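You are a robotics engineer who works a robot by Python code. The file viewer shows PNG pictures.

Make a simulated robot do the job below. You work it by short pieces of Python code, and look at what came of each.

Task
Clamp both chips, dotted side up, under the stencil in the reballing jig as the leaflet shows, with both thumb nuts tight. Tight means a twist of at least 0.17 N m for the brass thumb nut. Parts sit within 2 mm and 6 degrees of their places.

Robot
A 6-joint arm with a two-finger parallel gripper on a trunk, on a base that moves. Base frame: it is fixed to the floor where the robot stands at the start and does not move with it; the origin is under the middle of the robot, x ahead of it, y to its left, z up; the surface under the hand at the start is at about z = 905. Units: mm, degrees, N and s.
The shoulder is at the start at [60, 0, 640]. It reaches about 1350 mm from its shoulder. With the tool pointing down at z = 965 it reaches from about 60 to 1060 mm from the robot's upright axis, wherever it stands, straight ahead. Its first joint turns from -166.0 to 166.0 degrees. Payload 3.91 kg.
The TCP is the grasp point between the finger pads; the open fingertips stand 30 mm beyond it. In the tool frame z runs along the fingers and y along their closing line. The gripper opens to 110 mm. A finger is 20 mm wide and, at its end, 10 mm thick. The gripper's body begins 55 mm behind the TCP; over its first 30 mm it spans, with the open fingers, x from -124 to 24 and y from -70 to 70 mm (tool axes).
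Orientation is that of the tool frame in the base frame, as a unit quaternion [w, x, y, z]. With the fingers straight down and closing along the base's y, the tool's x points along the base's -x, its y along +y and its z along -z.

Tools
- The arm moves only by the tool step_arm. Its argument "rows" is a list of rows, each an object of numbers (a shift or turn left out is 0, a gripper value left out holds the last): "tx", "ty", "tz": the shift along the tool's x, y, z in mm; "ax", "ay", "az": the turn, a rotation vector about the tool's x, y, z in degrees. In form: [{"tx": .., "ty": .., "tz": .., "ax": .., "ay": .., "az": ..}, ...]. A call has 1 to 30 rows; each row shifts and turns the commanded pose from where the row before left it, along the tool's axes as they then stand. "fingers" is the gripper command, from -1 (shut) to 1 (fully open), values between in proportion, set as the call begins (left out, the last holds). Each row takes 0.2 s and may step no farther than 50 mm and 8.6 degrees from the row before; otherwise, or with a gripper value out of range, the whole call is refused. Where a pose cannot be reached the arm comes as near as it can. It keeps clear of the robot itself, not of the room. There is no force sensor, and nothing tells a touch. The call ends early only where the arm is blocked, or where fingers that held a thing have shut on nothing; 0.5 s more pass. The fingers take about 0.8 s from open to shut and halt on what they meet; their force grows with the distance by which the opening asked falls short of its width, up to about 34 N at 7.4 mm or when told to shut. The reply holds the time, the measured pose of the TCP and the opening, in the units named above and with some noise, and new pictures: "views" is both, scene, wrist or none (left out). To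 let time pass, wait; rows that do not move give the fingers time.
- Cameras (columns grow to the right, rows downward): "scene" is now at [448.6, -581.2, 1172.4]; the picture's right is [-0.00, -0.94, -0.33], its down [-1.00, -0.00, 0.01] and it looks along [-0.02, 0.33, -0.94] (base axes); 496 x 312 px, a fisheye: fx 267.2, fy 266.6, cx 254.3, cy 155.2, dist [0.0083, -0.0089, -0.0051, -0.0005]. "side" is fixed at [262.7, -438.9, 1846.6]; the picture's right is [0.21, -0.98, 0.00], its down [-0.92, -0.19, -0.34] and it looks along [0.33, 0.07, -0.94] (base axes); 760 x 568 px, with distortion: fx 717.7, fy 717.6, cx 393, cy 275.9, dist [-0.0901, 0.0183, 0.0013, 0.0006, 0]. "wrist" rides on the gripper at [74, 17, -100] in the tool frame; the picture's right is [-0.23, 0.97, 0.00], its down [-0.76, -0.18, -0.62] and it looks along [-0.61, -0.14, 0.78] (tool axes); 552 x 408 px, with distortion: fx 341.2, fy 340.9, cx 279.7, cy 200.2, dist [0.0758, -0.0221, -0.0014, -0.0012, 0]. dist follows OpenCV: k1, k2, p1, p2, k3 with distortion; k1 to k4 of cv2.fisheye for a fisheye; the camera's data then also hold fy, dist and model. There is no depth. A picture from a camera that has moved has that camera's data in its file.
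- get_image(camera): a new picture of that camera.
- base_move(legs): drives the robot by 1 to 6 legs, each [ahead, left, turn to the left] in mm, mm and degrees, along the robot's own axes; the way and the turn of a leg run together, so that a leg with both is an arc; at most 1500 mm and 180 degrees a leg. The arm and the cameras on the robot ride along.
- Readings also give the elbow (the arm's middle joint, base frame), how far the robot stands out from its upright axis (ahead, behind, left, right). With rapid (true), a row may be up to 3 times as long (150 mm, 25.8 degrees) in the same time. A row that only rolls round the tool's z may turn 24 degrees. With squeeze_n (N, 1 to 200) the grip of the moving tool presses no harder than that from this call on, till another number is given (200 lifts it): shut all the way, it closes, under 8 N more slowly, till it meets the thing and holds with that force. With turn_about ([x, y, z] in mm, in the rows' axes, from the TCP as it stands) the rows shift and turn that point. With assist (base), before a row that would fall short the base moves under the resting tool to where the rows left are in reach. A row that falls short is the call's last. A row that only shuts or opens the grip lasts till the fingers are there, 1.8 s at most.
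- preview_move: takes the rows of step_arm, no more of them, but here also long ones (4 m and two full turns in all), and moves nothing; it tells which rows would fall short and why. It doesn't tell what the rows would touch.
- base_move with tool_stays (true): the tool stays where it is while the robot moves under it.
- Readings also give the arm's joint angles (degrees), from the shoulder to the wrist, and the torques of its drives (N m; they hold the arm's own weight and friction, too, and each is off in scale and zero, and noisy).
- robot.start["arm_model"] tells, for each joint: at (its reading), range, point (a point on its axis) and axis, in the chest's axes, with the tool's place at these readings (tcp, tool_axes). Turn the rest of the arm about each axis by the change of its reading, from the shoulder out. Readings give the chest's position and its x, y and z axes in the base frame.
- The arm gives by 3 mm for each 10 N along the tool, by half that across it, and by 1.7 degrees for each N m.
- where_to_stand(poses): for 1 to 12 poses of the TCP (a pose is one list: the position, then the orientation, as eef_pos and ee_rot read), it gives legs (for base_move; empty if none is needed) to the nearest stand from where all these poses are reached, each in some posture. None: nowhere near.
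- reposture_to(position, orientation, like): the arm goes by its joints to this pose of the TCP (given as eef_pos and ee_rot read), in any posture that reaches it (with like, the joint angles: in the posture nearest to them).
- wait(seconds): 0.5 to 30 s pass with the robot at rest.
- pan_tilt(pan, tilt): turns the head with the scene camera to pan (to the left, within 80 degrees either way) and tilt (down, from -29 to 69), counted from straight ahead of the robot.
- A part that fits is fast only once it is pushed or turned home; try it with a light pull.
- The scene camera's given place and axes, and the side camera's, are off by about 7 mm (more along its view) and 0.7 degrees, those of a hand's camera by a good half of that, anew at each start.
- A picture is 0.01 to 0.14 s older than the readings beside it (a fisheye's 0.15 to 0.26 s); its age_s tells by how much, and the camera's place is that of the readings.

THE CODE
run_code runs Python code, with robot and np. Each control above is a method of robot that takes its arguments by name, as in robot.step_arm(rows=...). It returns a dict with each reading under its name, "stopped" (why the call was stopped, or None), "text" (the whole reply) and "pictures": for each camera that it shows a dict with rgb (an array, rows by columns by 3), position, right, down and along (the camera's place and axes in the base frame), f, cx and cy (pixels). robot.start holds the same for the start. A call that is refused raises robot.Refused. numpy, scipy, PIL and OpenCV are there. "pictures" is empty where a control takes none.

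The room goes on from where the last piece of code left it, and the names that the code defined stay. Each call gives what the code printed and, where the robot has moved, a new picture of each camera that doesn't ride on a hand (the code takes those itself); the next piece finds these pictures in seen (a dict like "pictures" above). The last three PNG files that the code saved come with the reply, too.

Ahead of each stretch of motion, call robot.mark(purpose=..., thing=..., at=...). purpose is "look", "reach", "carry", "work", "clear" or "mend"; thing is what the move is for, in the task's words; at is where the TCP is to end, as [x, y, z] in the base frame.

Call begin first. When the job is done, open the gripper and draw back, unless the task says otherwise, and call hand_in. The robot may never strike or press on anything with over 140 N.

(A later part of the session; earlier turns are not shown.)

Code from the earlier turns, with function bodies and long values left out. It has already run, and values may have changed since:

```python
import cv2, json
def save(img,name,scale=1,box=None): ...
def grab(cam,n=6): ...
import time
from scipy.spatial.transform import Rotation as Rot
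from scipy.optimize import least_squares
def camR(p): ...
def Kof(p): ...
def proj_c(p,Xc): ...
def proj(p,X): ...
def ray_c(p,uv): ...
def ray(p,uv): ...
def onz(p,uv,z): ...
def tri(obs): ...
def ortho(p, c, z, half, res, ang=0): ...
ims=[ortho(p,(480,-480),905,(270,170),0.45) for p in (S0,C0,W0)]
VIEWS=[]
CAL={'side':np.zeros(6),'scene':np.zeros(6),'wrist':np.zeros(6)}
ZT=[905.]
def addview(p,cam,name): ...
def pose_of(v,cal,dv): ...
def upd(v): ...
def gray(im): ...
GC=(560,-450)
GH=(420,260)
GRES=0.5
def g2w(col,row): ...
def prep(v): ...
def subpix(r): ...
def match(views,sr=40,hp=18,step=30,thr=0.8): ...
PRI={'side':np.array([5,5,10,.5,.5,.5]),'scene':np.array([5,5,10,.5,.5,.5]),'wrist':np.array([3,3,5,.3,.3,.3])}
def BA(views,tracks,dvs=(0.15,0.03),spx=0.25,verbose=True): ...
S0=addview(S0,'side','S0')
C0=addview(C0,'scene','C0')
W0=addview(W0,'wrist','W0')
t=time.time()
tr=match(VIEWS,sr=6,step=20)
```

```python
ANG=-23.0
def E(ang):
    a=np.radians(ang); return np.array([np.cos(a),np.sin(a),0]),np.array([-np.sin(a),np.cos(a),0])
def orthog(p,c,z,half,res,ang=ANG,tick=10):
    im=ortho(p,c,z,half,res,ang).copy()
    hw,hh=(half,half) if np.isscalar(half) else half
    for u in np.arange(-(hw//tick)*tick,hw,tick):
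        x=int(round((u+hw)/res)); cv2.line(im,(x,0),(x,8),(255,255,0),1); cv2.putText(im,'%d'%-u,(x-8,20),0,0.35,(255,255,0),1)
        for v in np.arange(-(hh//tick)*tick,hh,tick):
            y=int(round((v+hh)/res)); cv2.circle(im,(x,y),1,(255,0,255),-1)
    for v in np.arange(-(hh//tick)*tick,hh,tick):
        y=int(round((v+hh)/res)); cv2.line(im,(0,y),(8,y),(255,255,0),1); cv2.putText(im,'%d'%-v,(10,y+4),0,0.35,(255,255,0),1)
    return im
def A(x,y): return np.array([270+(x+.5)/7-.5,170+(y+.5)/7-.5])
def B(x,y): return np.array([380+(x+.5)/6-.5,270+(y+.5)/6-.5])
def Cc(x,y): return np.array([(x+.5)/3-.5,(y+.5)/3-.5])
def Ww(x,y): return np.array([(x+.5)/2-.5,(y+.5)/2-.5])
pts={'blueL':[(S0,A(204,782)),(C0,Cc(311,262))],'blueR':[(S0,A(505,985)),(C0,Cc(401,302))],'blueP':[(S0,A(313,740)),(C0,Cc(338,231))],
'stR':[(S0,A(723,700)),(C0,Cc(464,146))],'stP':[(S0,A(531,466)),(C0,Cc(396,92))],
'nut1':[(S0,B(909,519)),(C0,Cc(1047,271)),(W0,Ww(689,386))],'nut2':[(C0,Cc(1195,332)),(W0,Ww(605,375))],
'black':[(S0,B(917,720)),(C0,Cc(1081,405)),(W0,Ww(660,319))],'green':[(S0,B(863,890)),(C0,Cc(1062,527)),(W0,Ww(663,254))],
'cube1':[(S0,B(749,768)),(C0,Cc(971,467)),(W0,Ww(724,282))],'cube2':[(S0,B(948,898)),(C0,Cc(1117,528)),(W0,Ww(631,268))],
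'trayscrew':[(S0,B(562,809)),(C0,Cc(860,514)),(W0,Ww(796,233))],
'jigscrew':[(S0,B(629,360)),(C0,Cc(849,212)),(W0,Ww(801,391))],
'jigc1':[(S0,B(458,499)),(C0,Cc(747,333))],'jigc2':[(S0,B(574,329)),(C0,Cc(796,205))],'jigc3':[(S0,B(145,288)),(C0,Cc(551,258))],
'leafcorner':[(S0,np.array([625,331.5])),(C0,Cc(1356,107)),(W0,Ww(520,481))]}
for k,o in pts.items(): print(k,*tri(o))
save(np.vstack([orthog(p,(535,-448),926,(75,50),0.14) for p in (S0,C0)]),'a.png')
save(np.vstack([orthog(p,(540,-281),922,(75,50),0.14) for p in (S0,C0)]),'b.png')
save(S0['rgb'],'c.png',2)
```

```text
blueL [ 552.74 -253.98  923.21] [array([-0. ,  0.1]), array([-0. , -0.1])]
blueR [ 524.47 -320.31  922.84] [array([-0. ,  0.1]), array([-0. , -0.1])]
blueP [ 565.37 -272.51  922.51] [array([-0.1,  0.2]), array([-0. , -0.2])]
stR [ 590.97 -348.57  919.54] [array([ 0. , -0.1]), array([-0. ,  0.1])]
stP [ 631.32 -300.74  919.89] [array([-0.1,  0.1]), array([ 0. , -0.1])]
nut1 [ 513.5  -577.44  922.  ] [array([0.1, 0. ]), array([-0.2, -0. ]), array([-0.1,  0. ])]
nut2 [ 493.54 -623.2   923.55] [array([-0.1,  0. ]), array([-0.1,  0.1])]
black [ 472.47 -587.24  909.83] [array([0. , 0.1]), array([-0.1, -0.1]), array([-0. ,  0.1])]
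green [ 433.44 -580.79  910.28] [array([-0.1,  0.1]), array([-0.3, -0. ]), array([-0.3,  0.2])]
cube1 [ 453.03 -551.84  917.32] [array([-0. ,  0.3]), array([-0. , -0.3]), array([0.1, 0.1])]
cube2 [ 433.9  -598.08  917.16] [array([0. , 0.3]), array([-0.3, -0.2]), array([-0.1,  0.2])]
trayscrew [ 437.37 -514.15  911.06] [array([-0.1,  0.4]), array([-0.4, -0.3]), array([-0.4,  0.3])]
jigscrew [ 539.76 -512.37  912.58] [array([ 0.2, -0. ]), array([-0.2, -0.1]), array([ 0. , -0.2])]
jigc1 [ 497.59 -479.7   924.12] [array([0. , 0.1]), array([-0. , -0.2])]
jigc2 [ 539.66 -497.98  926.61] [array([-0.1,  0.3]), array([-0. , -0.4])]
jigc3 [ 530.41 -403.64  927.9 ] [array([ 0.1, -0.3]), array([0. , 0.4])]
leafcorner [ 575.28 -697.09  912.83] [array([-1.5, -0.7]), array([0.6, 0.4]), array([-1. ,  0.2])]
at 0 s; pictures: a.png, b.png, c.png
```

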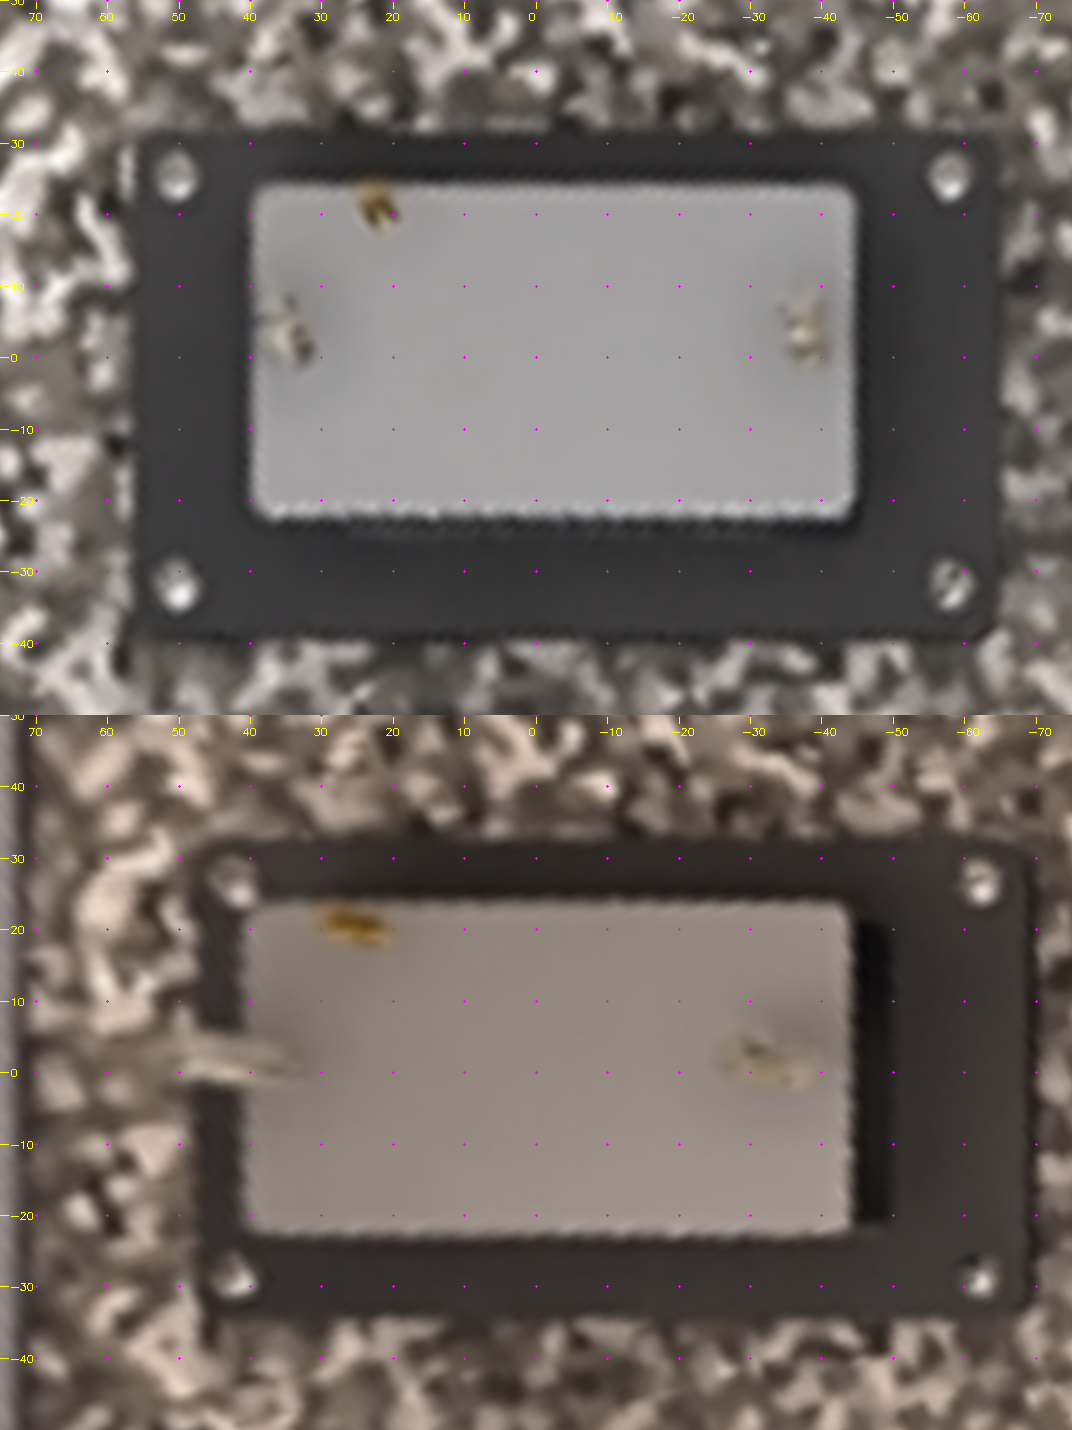

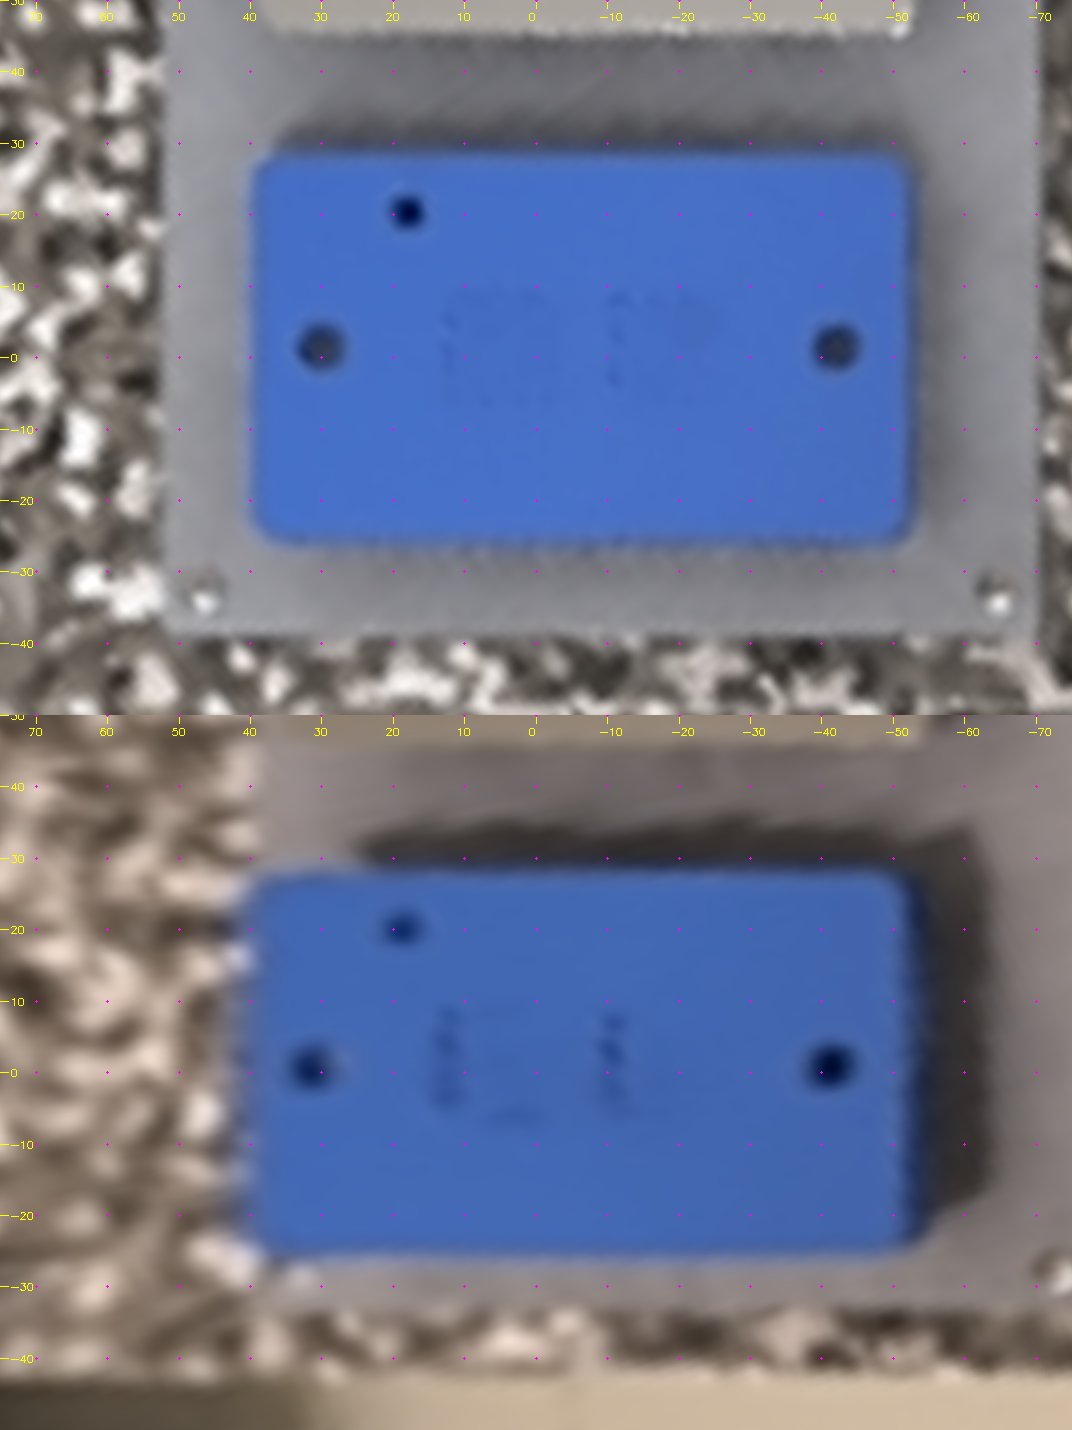

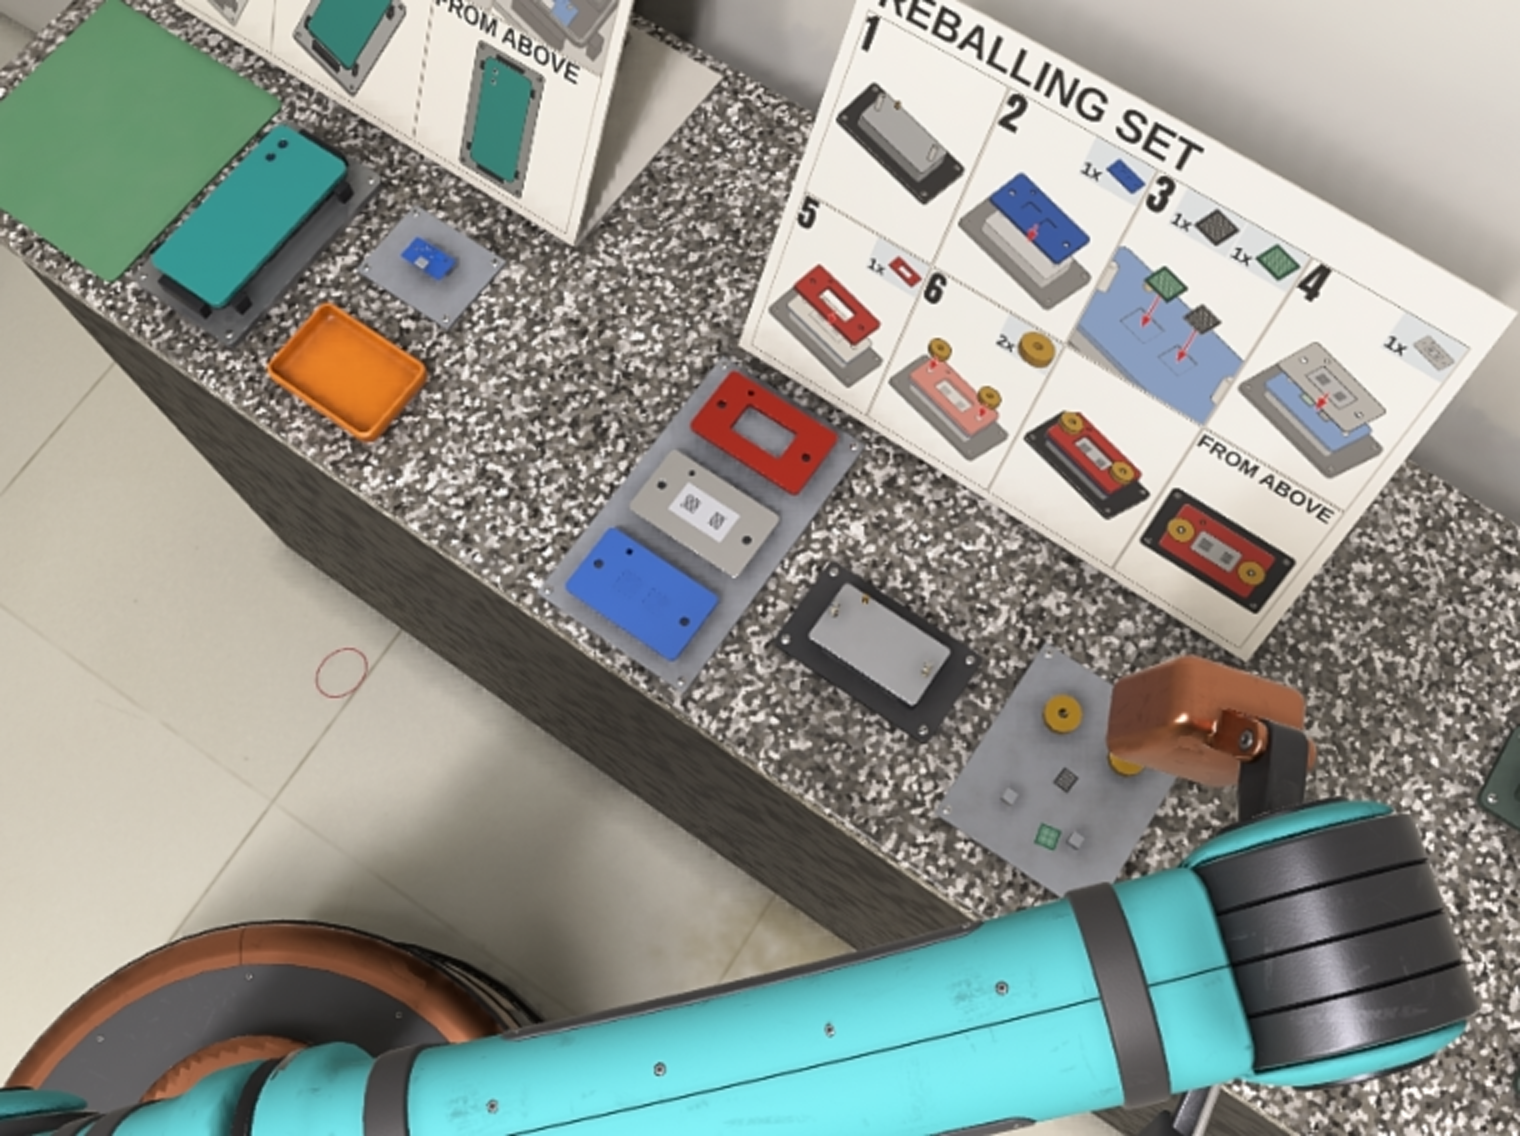

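```python
eu,ev=E(ANG); ez=np.array([0,0,1.]); RJ=np.array([eu,ev,ez]).T
def toJ(X): return np.asarray(X)@RJ
def frJ(X): return np.asarray(X,float)@RJ.T
def S2(x,y): return np.array([(x+.5)/2-.5,(y+.5)/2-.5])
bl=onz(S0,S2(738,345),911)[0]; br=onz(S0,S2(1250,661),911)[0]
print(toJ(bl),toJ(br))
d=(bl-br)/np.linalg.norm(bl-br)
r=ray(S0,S2(1516,313))[0]; s_=((br-S0['position'])@d)/(r@d); trc=S0['position']+s_*r; print('top right',toJ(trc))
r=ray(S0,S2(857,0))[0]; s_=((bl-S0['position'])@d)/(r@d); tl=S0['position']+s_*r; print('left edge',toJ(tl))
for k,o in pts.items(): print(k,toJ(tri(o)[0]))
print('red',toJ(onz(S0,[A(636,224),A(931,411),A(738,186)],923)))
print('st',toJ(onz(S0,[A(426,508),A(723,700)],919.7)))
print('jig',toJ([535,-448,926])+[1,-2.5,0])
print('tcp',toJ(robot.start['eef_pos']),'scene cam',C0['position'],'wrist',W0['position'])
for z in (1170,1200,1240):
    print(z,onz(S0,[S2(1112,700),S2(1108,750),S2(1185,657),S2(1300,695),S2(1230,785),S2(1248,740),S2(1270,810)],z)[:,:2]-[340.3,-612.9])
save(S0['rgb'],'a.png',6,(530,310,760,568))
```

```text
[802.52   3.79 911.  ] [ 804.37 -418.1   911.  ]
top right [ 960.56 -417.41 1159.89]
left edge [ 940.46    4.4  1143.2 ]
blueL [608.03 -17.82 923.21]
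blueR [607.93 -89.91 922.84]
blueP [626.91 -29.94 922.51]
stR [680.19 -89.95 919.54]
stP [698.65 -30.16 919.89]
nut1 [ 698.3 -330.9  922. ]
nut2 [ 697.81 -380.82  923.55]
black [ 664.37 -355.94  909.83]
green [ 625.92 -365.26  910.28]
cube1 [ 632.64 -330.96  917.32]
cube2 [ 633.1  -381.    917.16]
trayscrew [ 603.49 -302.38  911.06]
jigscrew [ 697.05 -260.74  912.58]
jigc1 [ 645.47 -247.14  924.12]
jigc2 [ 691.34 -247.53  926.61]
jigc3 [ 645.96 -164.31  927.9 ]
leafcorner [ 801.93 -416.89  912.83]
red [[752.83 -17.41 923.  ]
 [752.65 -89.56 923.  ]
 [771.46 -29.47 923.  ]]
st [[679.79 -18.2  919.7 ]
 [680.04 -90.01 919.7 ]]
jig [ 668.52 -205.85  926.  ]
tcp [ 552.73 -431.21 1135.5 ] scene cam [ 456.07 -571.12 1171.22] wrist [ 262.43 -597.21 1236.83]
1170 [[116.61  49.48]
 [ 91.99  48.21]
 [145.03  17.06]
 [137.18 -40.51]
 [ 86.67 -11.2 ]
 [110.02 -17.52]
 [ 78.49 -31.26]]
1200 [[107.96  54.9 ]
 [ 84.44  53.69]
 [135.1   23.93]
 [127.61 -31.06]
 [ 79.35  -3.06]
 [101.66  -9.1 ]
 [ 71.55 -22.23]]
1240 [[ 96.42  62.13]
 [ 74.37  60.99]
 [121.87  33.09]
 [114.84 -18.46]
 [ 69.6    7.79]
 [ 90.52   2.12]
 [ 62.28 -10.18]]
at 0 s; pictures: a.png
```

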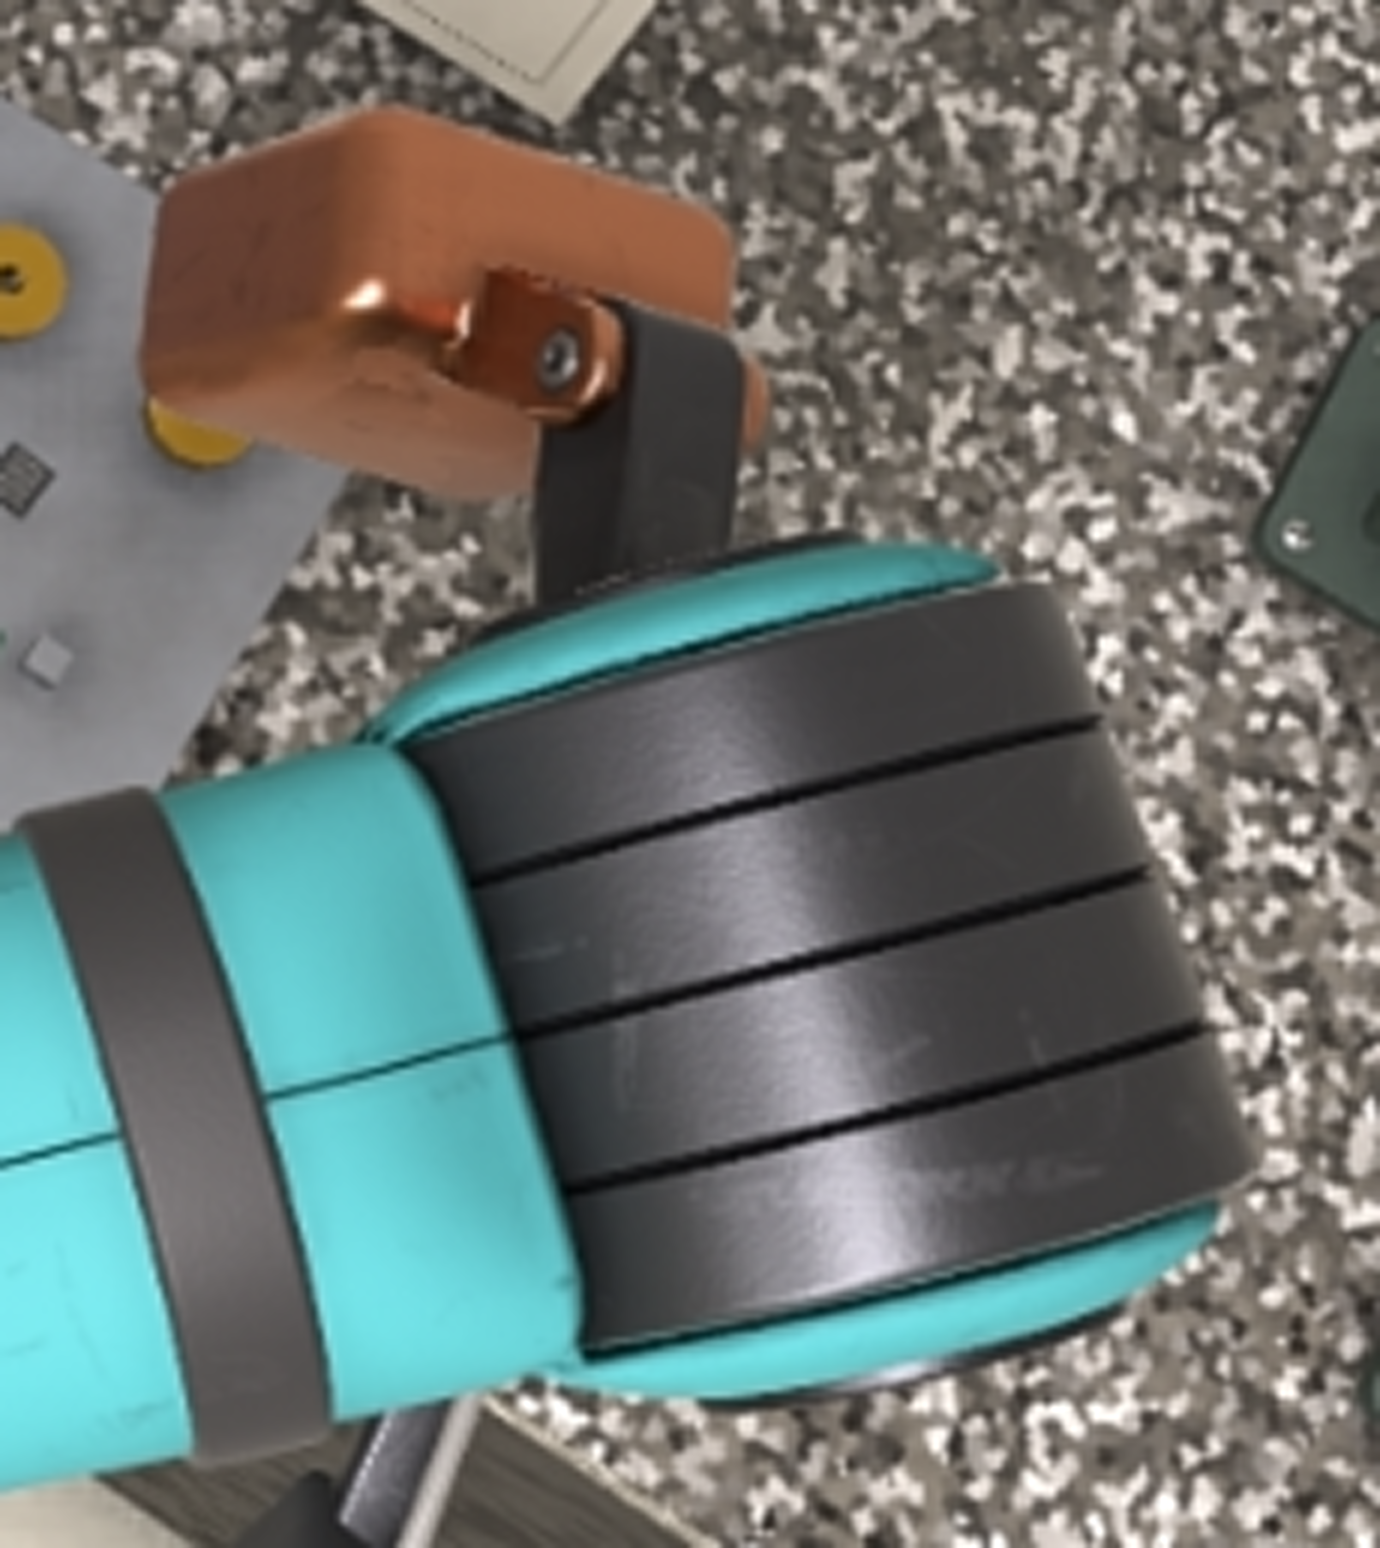

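```python
robot.mark(purpose='look',thing='the fingertips and the parts below them',at=[340.3,-612.9,1135.5])
r=robot.pan_tilt(pan=-20,tilt=45)
print(r['text'])
p=r['pictures']['scene']; print({a:b for a,b in p.items() if a!='rgb'})
save(p['rgb'],'a.png',2.5)
```

```text
time_s: 1.3
eef_pos: [340.5, -613.1, 1135.0]
ee_rot: [-0.001, 0.0, 1.0, 0.0]
grip_width: 110.0
joint angles: [65.6, 8.8, 0.0, 73.0, 0.0, 98.2, -65.6]
joint torques: [-0.23, -36.71, -0.1, -21.66, 0.15, -0.03, 0.23]
elbow: [115.7, -121.7, 1218.5]
robot x, y, heading: [2.8, -2.0, -0.3]
stands out: [451.0, 305.0, 305.0, 684.0]
chest position: [61.6, -1.7, 640.0]
chest axes: [[1.0, 0.0, -0.0021], [0.0, 1.0, 0.0025], [0.0021, -0.0025, 1.0]]
head pan, tilt: [-6.5, 29.7]
cut short: leg 1
{'position': array([ 398.2, -625. , 1167.8]), 'right': array([ 0.  , -0.99,  0.11]), 'down': array([-0.87,  0.06,  0.49]), 'along': array([-0.5 , -0.1 , -0.86]), 'f': 267.2, 'cx': 254.3, 'cy': 155.2, 'fy': 266.6, 'dist': array([ 0.01, -0.01, -0.01, -0.  ]), 'model': 'fisheye', 'age_s': 0.237}
at 1 s; pictures: scene, side, a.png
```

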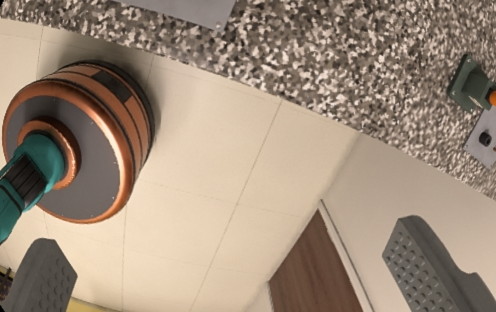

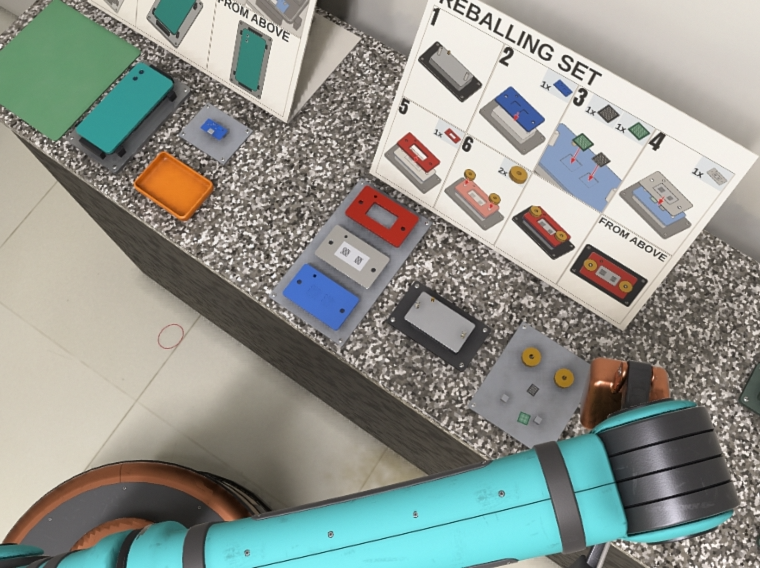

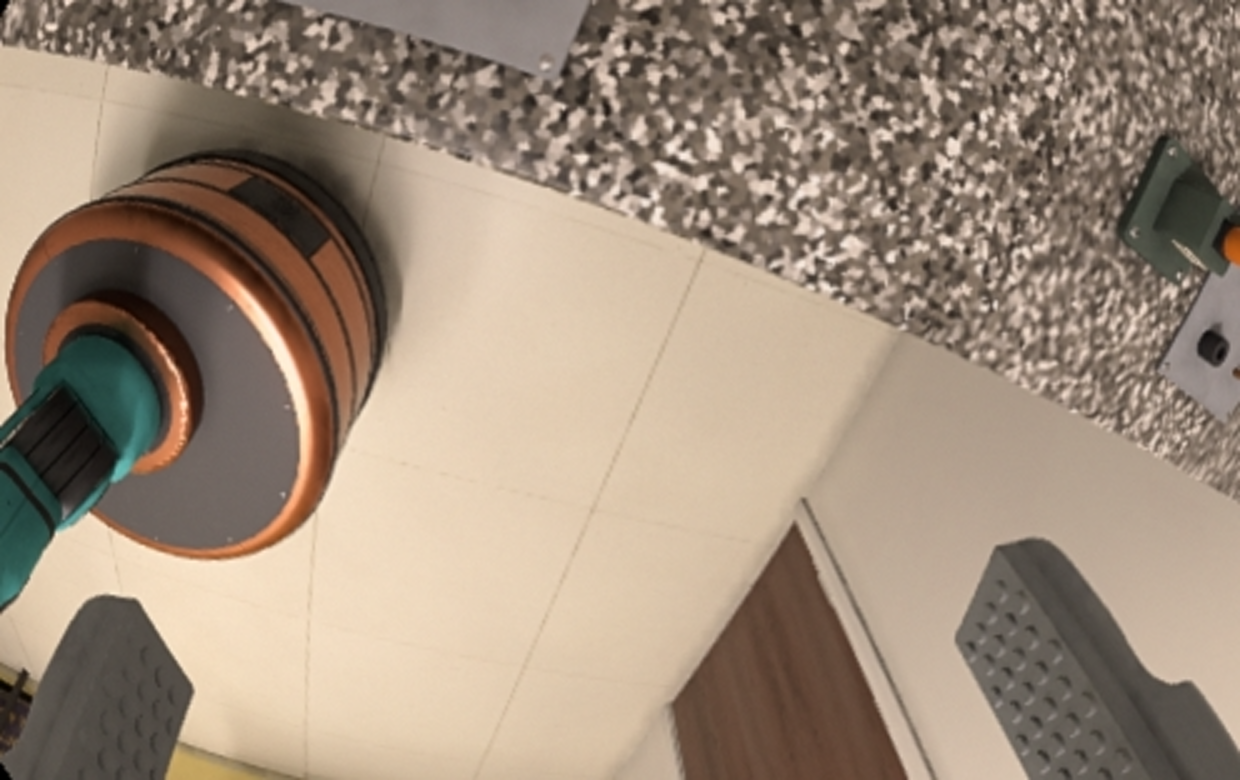

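```python
CAL['head']=CAL['scene'].copy(); PRI['head']=PRI['scene']
H1=addview(grab('scene',5),'head','H1'); W1=addview(grab('wrist',3),'wrist','W1'); S1=addview(grab('side',5),'side','S1')
print(H1['p0'],W1['p0'],W0['p0']); print(Rot.from_matrix(W1['R0']@W0['R0'].T).as_rotvec(degrees=True)*100)
R_DOWN=np.diag([-1.,1,-1])
def Rz(a): return Rot.from_euler('z',a,degrees=True).as_matrix()
CMD={'p':np.array([340.4,-613.0,1135.2]),'R':R_DOWN.copy(),'psi':0.,'tilt':np.zeros(3)}
def Rtool(psi,tilt): return Rot.from_rotvec(np.radians(tilt)).as_matrix()@Rz(psi)@R_DOWN
def plan(wps,vmax=42,wmax=8.0,acc=14,rad=25,nmin=1,tilt=None):
    """wps: [(u,v,z,psi)] in the table frame; rounded corners, eased ends"""
    P=np.array([list(toJ(CMD['p']))+[CMD['psi']]]+[list(w) for w in wps],float)
    pts_=[P[0]]
    for i in range(1,len(P)-1):
        la=np.linalg.norm((P[i]-P[i-1])[:3]); lb=np.linalg.norm((P[i+1]-P[i])[:3])
        a=P[i]+(P[i-1]-P[i])*min(rad/max(la,1e-6),0.5); b=P[i]+(P[i+1]-P[i])*min(rad/max(lb,1e-6),0.5)
        for t in np.linspace(0,1,12): pts_.append((1-t)**2*a+2*t*(1-t)*P[i]+t*t*b)
    pts_.append(P[-1]); Q=np.array(pts_); d=np.diff(Q,axis=0)
    ds=np.maximum(np.linalg.norm(d[:,:3],axis=1)/vmax,np.abs(d[:,3])/wmax)+1e-9; s=np.r_[0,np.cumsum(ds)]
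    a=min(acc/vmax,1); n=nmin
    while True:
        k=np.arange(n); sp=np.minimum(1,np.minimum((k+1)*a,(n-k)*a))
        if sp.sum()>=s[-1]: break
        n+=1
    ss=np.cumsum(sp)/sp.sum()*s[-1]
    T=np.array([np.interp(ss,s,Q[:,j]) for j in range(4)]).T
    t1=CMD['tilt'] if tilt is None else np.asarray(tilt,float)
    rows=[];p=CMD['p'].copy();R=CMD['R'].copy()
    for q,fr in zip(T,ss/s[-1]):
        pn=frJ(q[:3]); Rn=Rtool(q[3],CMD['tilt']+(t1-CMD['tilt'])*fr)
        dt=R.T@(pn-p); rv=Rot.from_matrix(R.T@Rn).as_rotvec(degrees=True)
        rows.append({k:float(round(x,4)) for k,x in zip(['tx','ty','tz','ax','ay','az'],list(dt)+list(rv)) if abs(x)>5e-5} or {'tz':0.})
        p,R=pn,Rn
    return rows,dict(p=p,R=R,psi=T[-1][3],tilt=t1)
LOG=[]
def Rq(q): return Rot.from_quat([q[1],q[2],q[3],q[0]]).as_matrix()
def report(r):
    LOG.append((dict(CMD),r))
    e=Rot.from_matrix(Rq(r['ee_rot'])@CMD['R'].T).as_rotvec(degrees=True)
    print('t',r['time_s'],'stopped',r['stopped'],'cmd',toJ(CMD['p']),round(CMD['psi'],2),'read',toJ(r['eef_pos']),'rot err',toJ(e),'grip',r['grip_width'])
    print('  q',r['joint angles'],'tau',r['joint torques'],'head',r['head pan, tilt'])
    ex=[l for l in r['text'].split('\n') if l.split(':')[0] not in robot.start]
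    if ex: print('  ',ex)
def go(wps,width=None,squeeze=None,**kw):
    rows,new=plan(wps,**kw); a={}
    if width is not None: a['fingers']=float(np.clip(-1+2*width/110,-1,1))
    if squeeze is not None: a['squeeze_n']=squeeze
    r=robot.step_arm(rows=rows,**a); CMD.update(new); report(r); return r
def grip(width,squeeze=None):
    a={} if squeeze is None else {'squeeze_n':squeeze}
    r=robot.step_arm(rows=[{'tz':0.}],fingers=float(np.clip(-1+2*width/110,-1,1)),**a); report(r); return r
def mark(purpose,thing,J): robot.mark(purpose=purpose,thing=thing,at=[float(round(x,1)) for x in frJ(J[:3])])
def snap(n,k=3):
    h=addview(grab('scene',k),'head','H%s'%n); w=addview(grab('wrist',k),'wrist','W%s'%n)
    for v in (h,w): v['cmd']=dict(CMD); v['read']={a:b for a,b in LOG[-1][1].items() if a!='pictures'}
    globals()['H%s'%n]=h; globals()['W%s'%n]=w
    save(h['rgb'],'h.png',2.5); save(w['rgb'],'w.png',2.2); return h,w
rows,new=plan([(597,-215,1050,52)]); print(len(rows)); print(robot.preview_move(rows=rows)['text'])
save(W1['rgb'],'a.png',8,(100,130,200,230));save(W1['rgb'],'b.png',8,(390,80,490,180))
save(np.hstack([H1['rgb'][200:312,0:100],H1['rgb'][200:312,370:470]]),'c.png',7)
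```

```text
[ 398.2 -625.  1167.8] [ 266.2 -595.9 1235.3] [ 266.  -595.6 1235.7]
[5.88 5.88 0.11]
9
every row is in reach
at 1 s; pictures: scene, side, a.png, b.png, c.png
```

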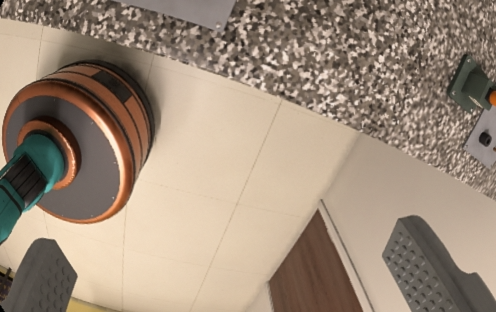

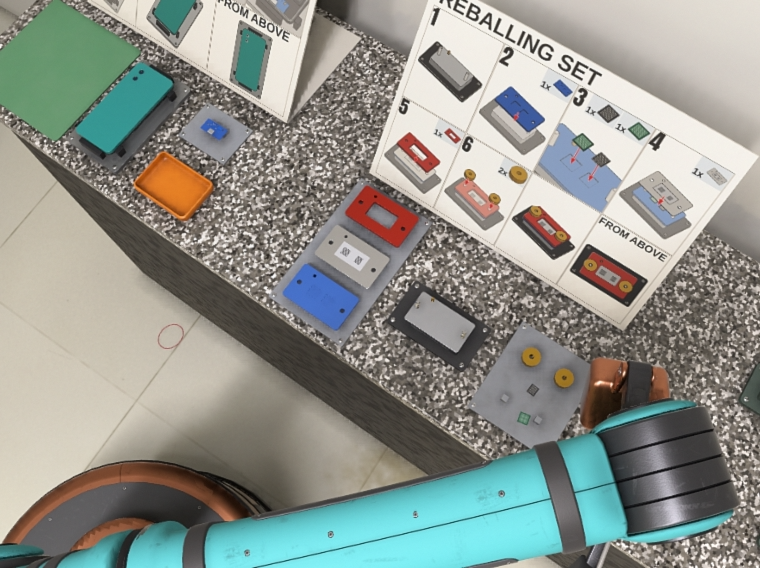

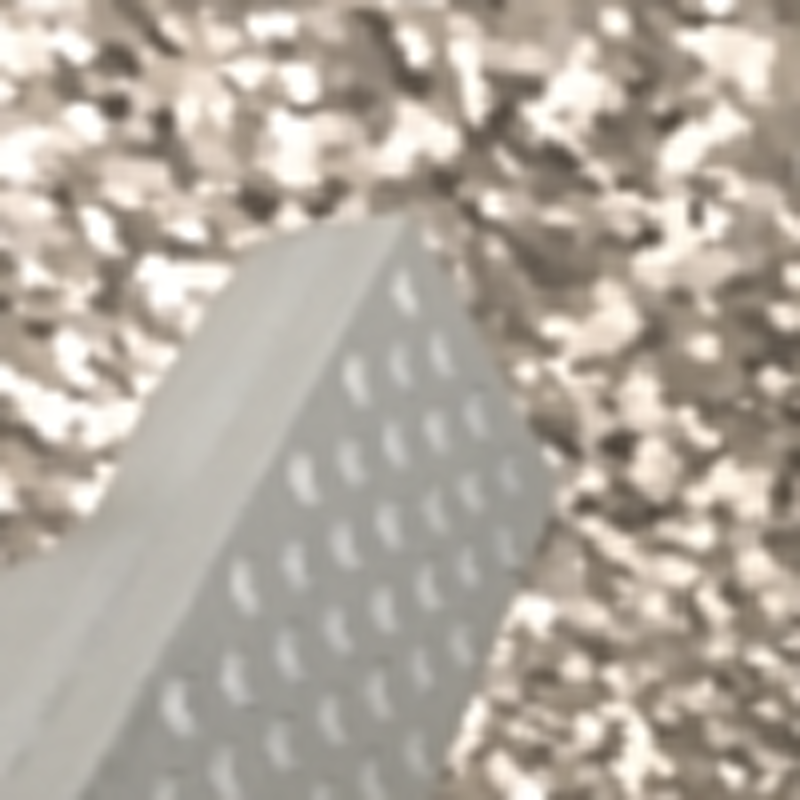

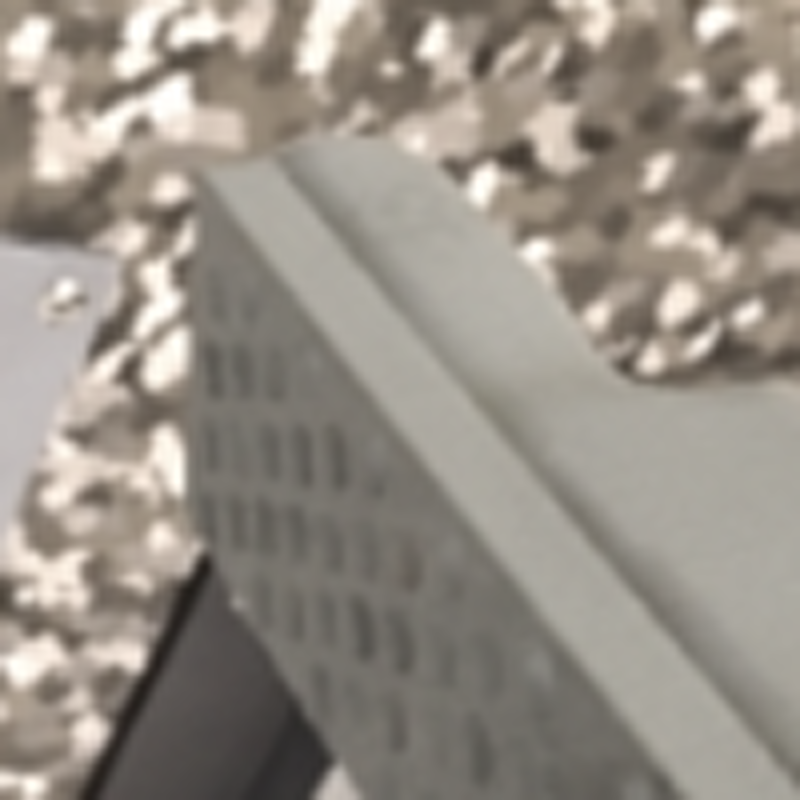

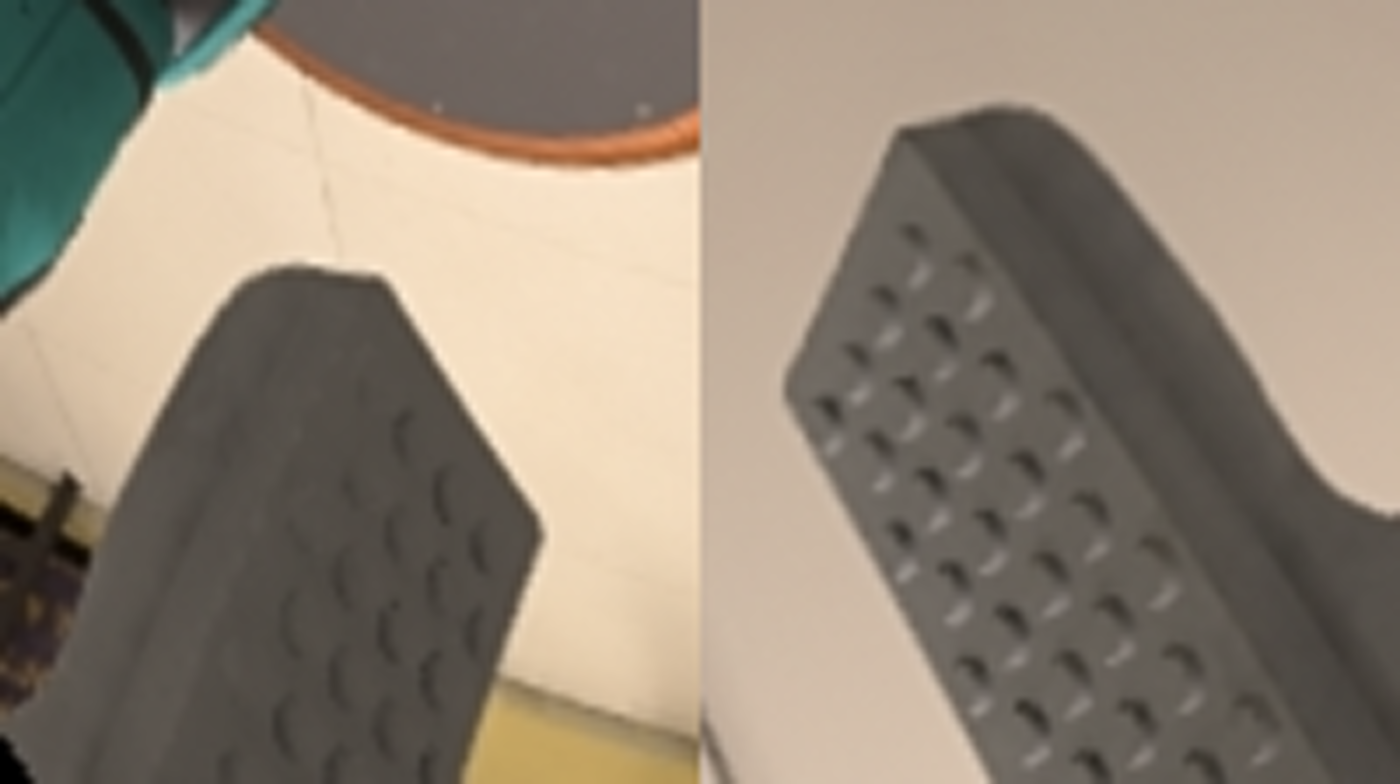

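```python
for v in (H1,W1): v['cmd']=dict(CMD); v['read']={a:b for a,b in r.items() if a!='pictures'}
for v in (C0,W0): v['cmd']=dict(CMD); v['read']={a:b for a,b in robot.start.items() if a!='pictures'}
mark('reach','blue chip plate',(608,-54,945))
r=go([(597,-215,1050,52)],width=64)
snap(2)
```

```text
t 4.4 stopped None cmd [ 597. -215. 1050.] 52.0 read [ 594.68 -216.01 1052.  ] rot err [ 0.15  0.17 -0.15] grip 63.9
  q [47.1, -0.6, 0.0, 92.6, 0.1, 88.0, -98.9] tau [0.21, -27.59, -0.59, -22.42, 0.22, 0.1, 0.19] head [-6.5, 29.7]
   ["joints allow a turn about the tool's z of: [270.0, -70.0]"]
at 4 s; pictures: scene, side, h.png, w.png
```

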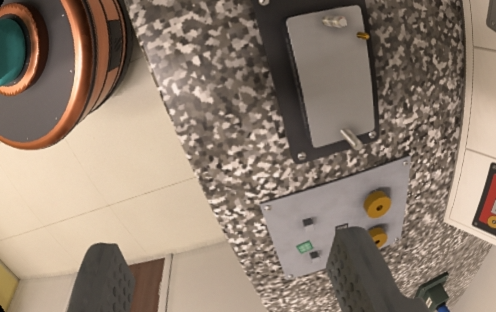

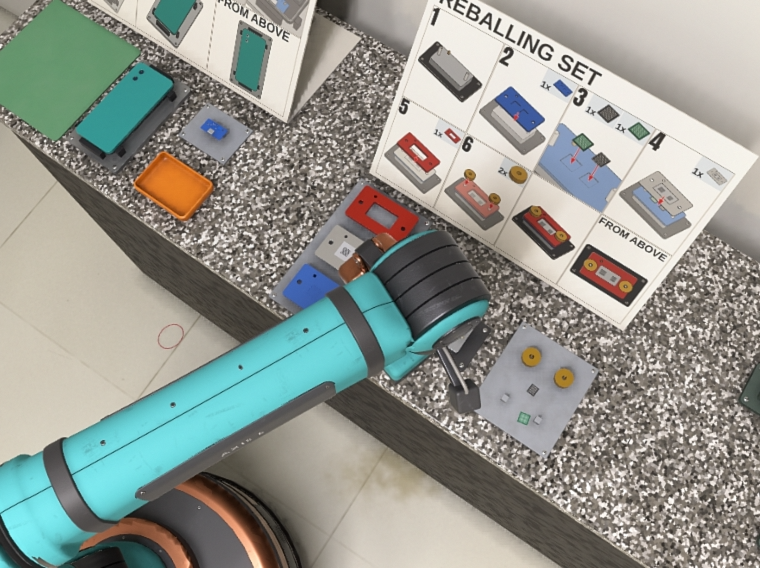

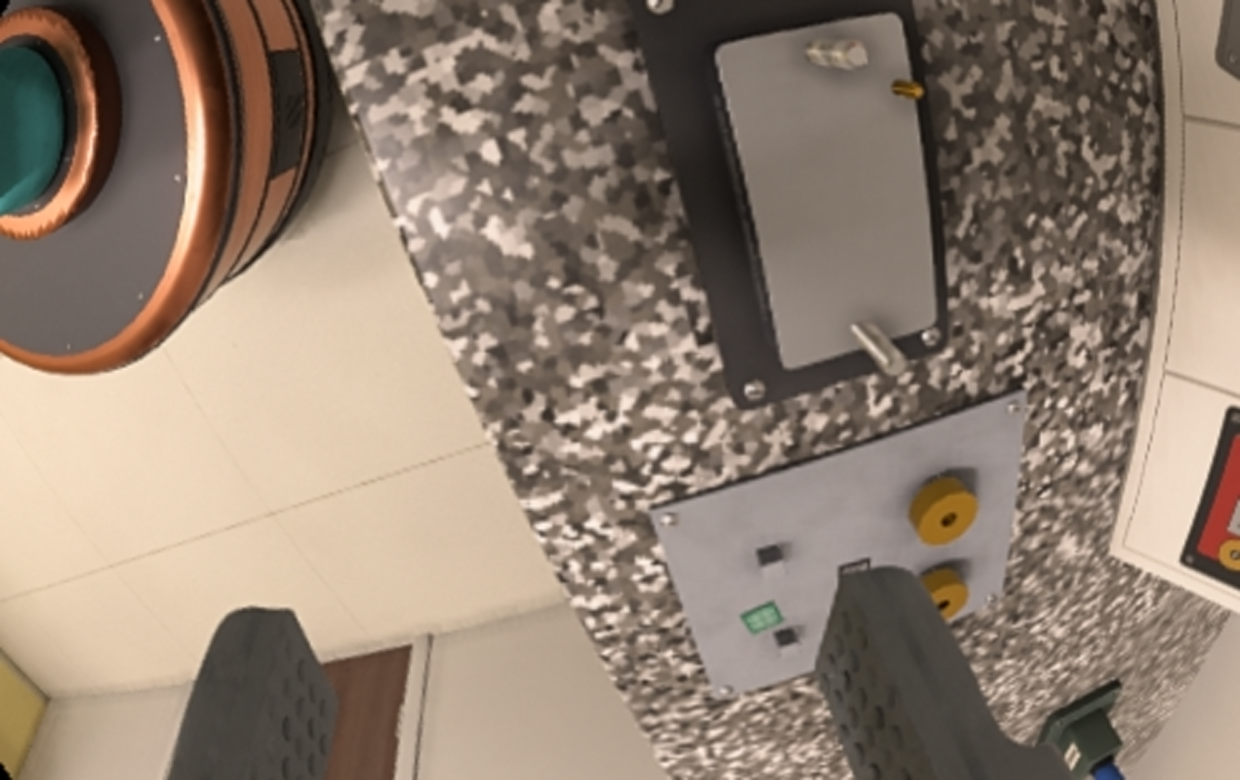

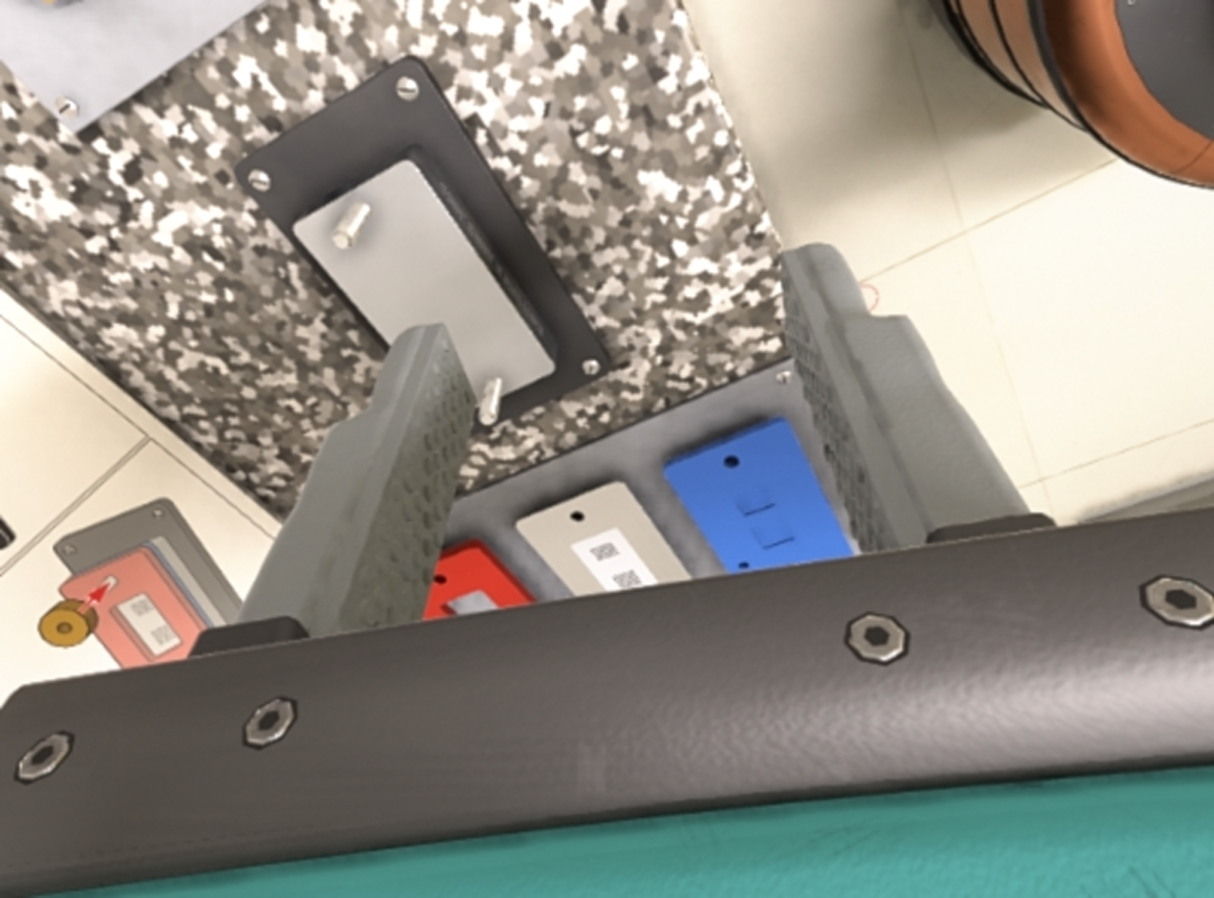

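```python
r=go([(609,-54,975,67)])
snap(3)
```

```text
t 6.3 stopped None cmd [609. -54. 975.] 67.0 read [606.91 -54.17 975.4 ] rot err [-0.35  0.09 -0.1 ] grip 63.9
  q [31.0, -3.8, 0.0, 104.1, -0.3, 79.5, -97.9] tau [-0.45, -24.13, -0.47, -22.26, 0.19, -0.04, 0.2] head [-6.5, 29.7]
   ["joints allow a turn about the tool's z of: [270.0, -70.0]"]
at 6 s; pictures: scene, side, h.png, w.png
```

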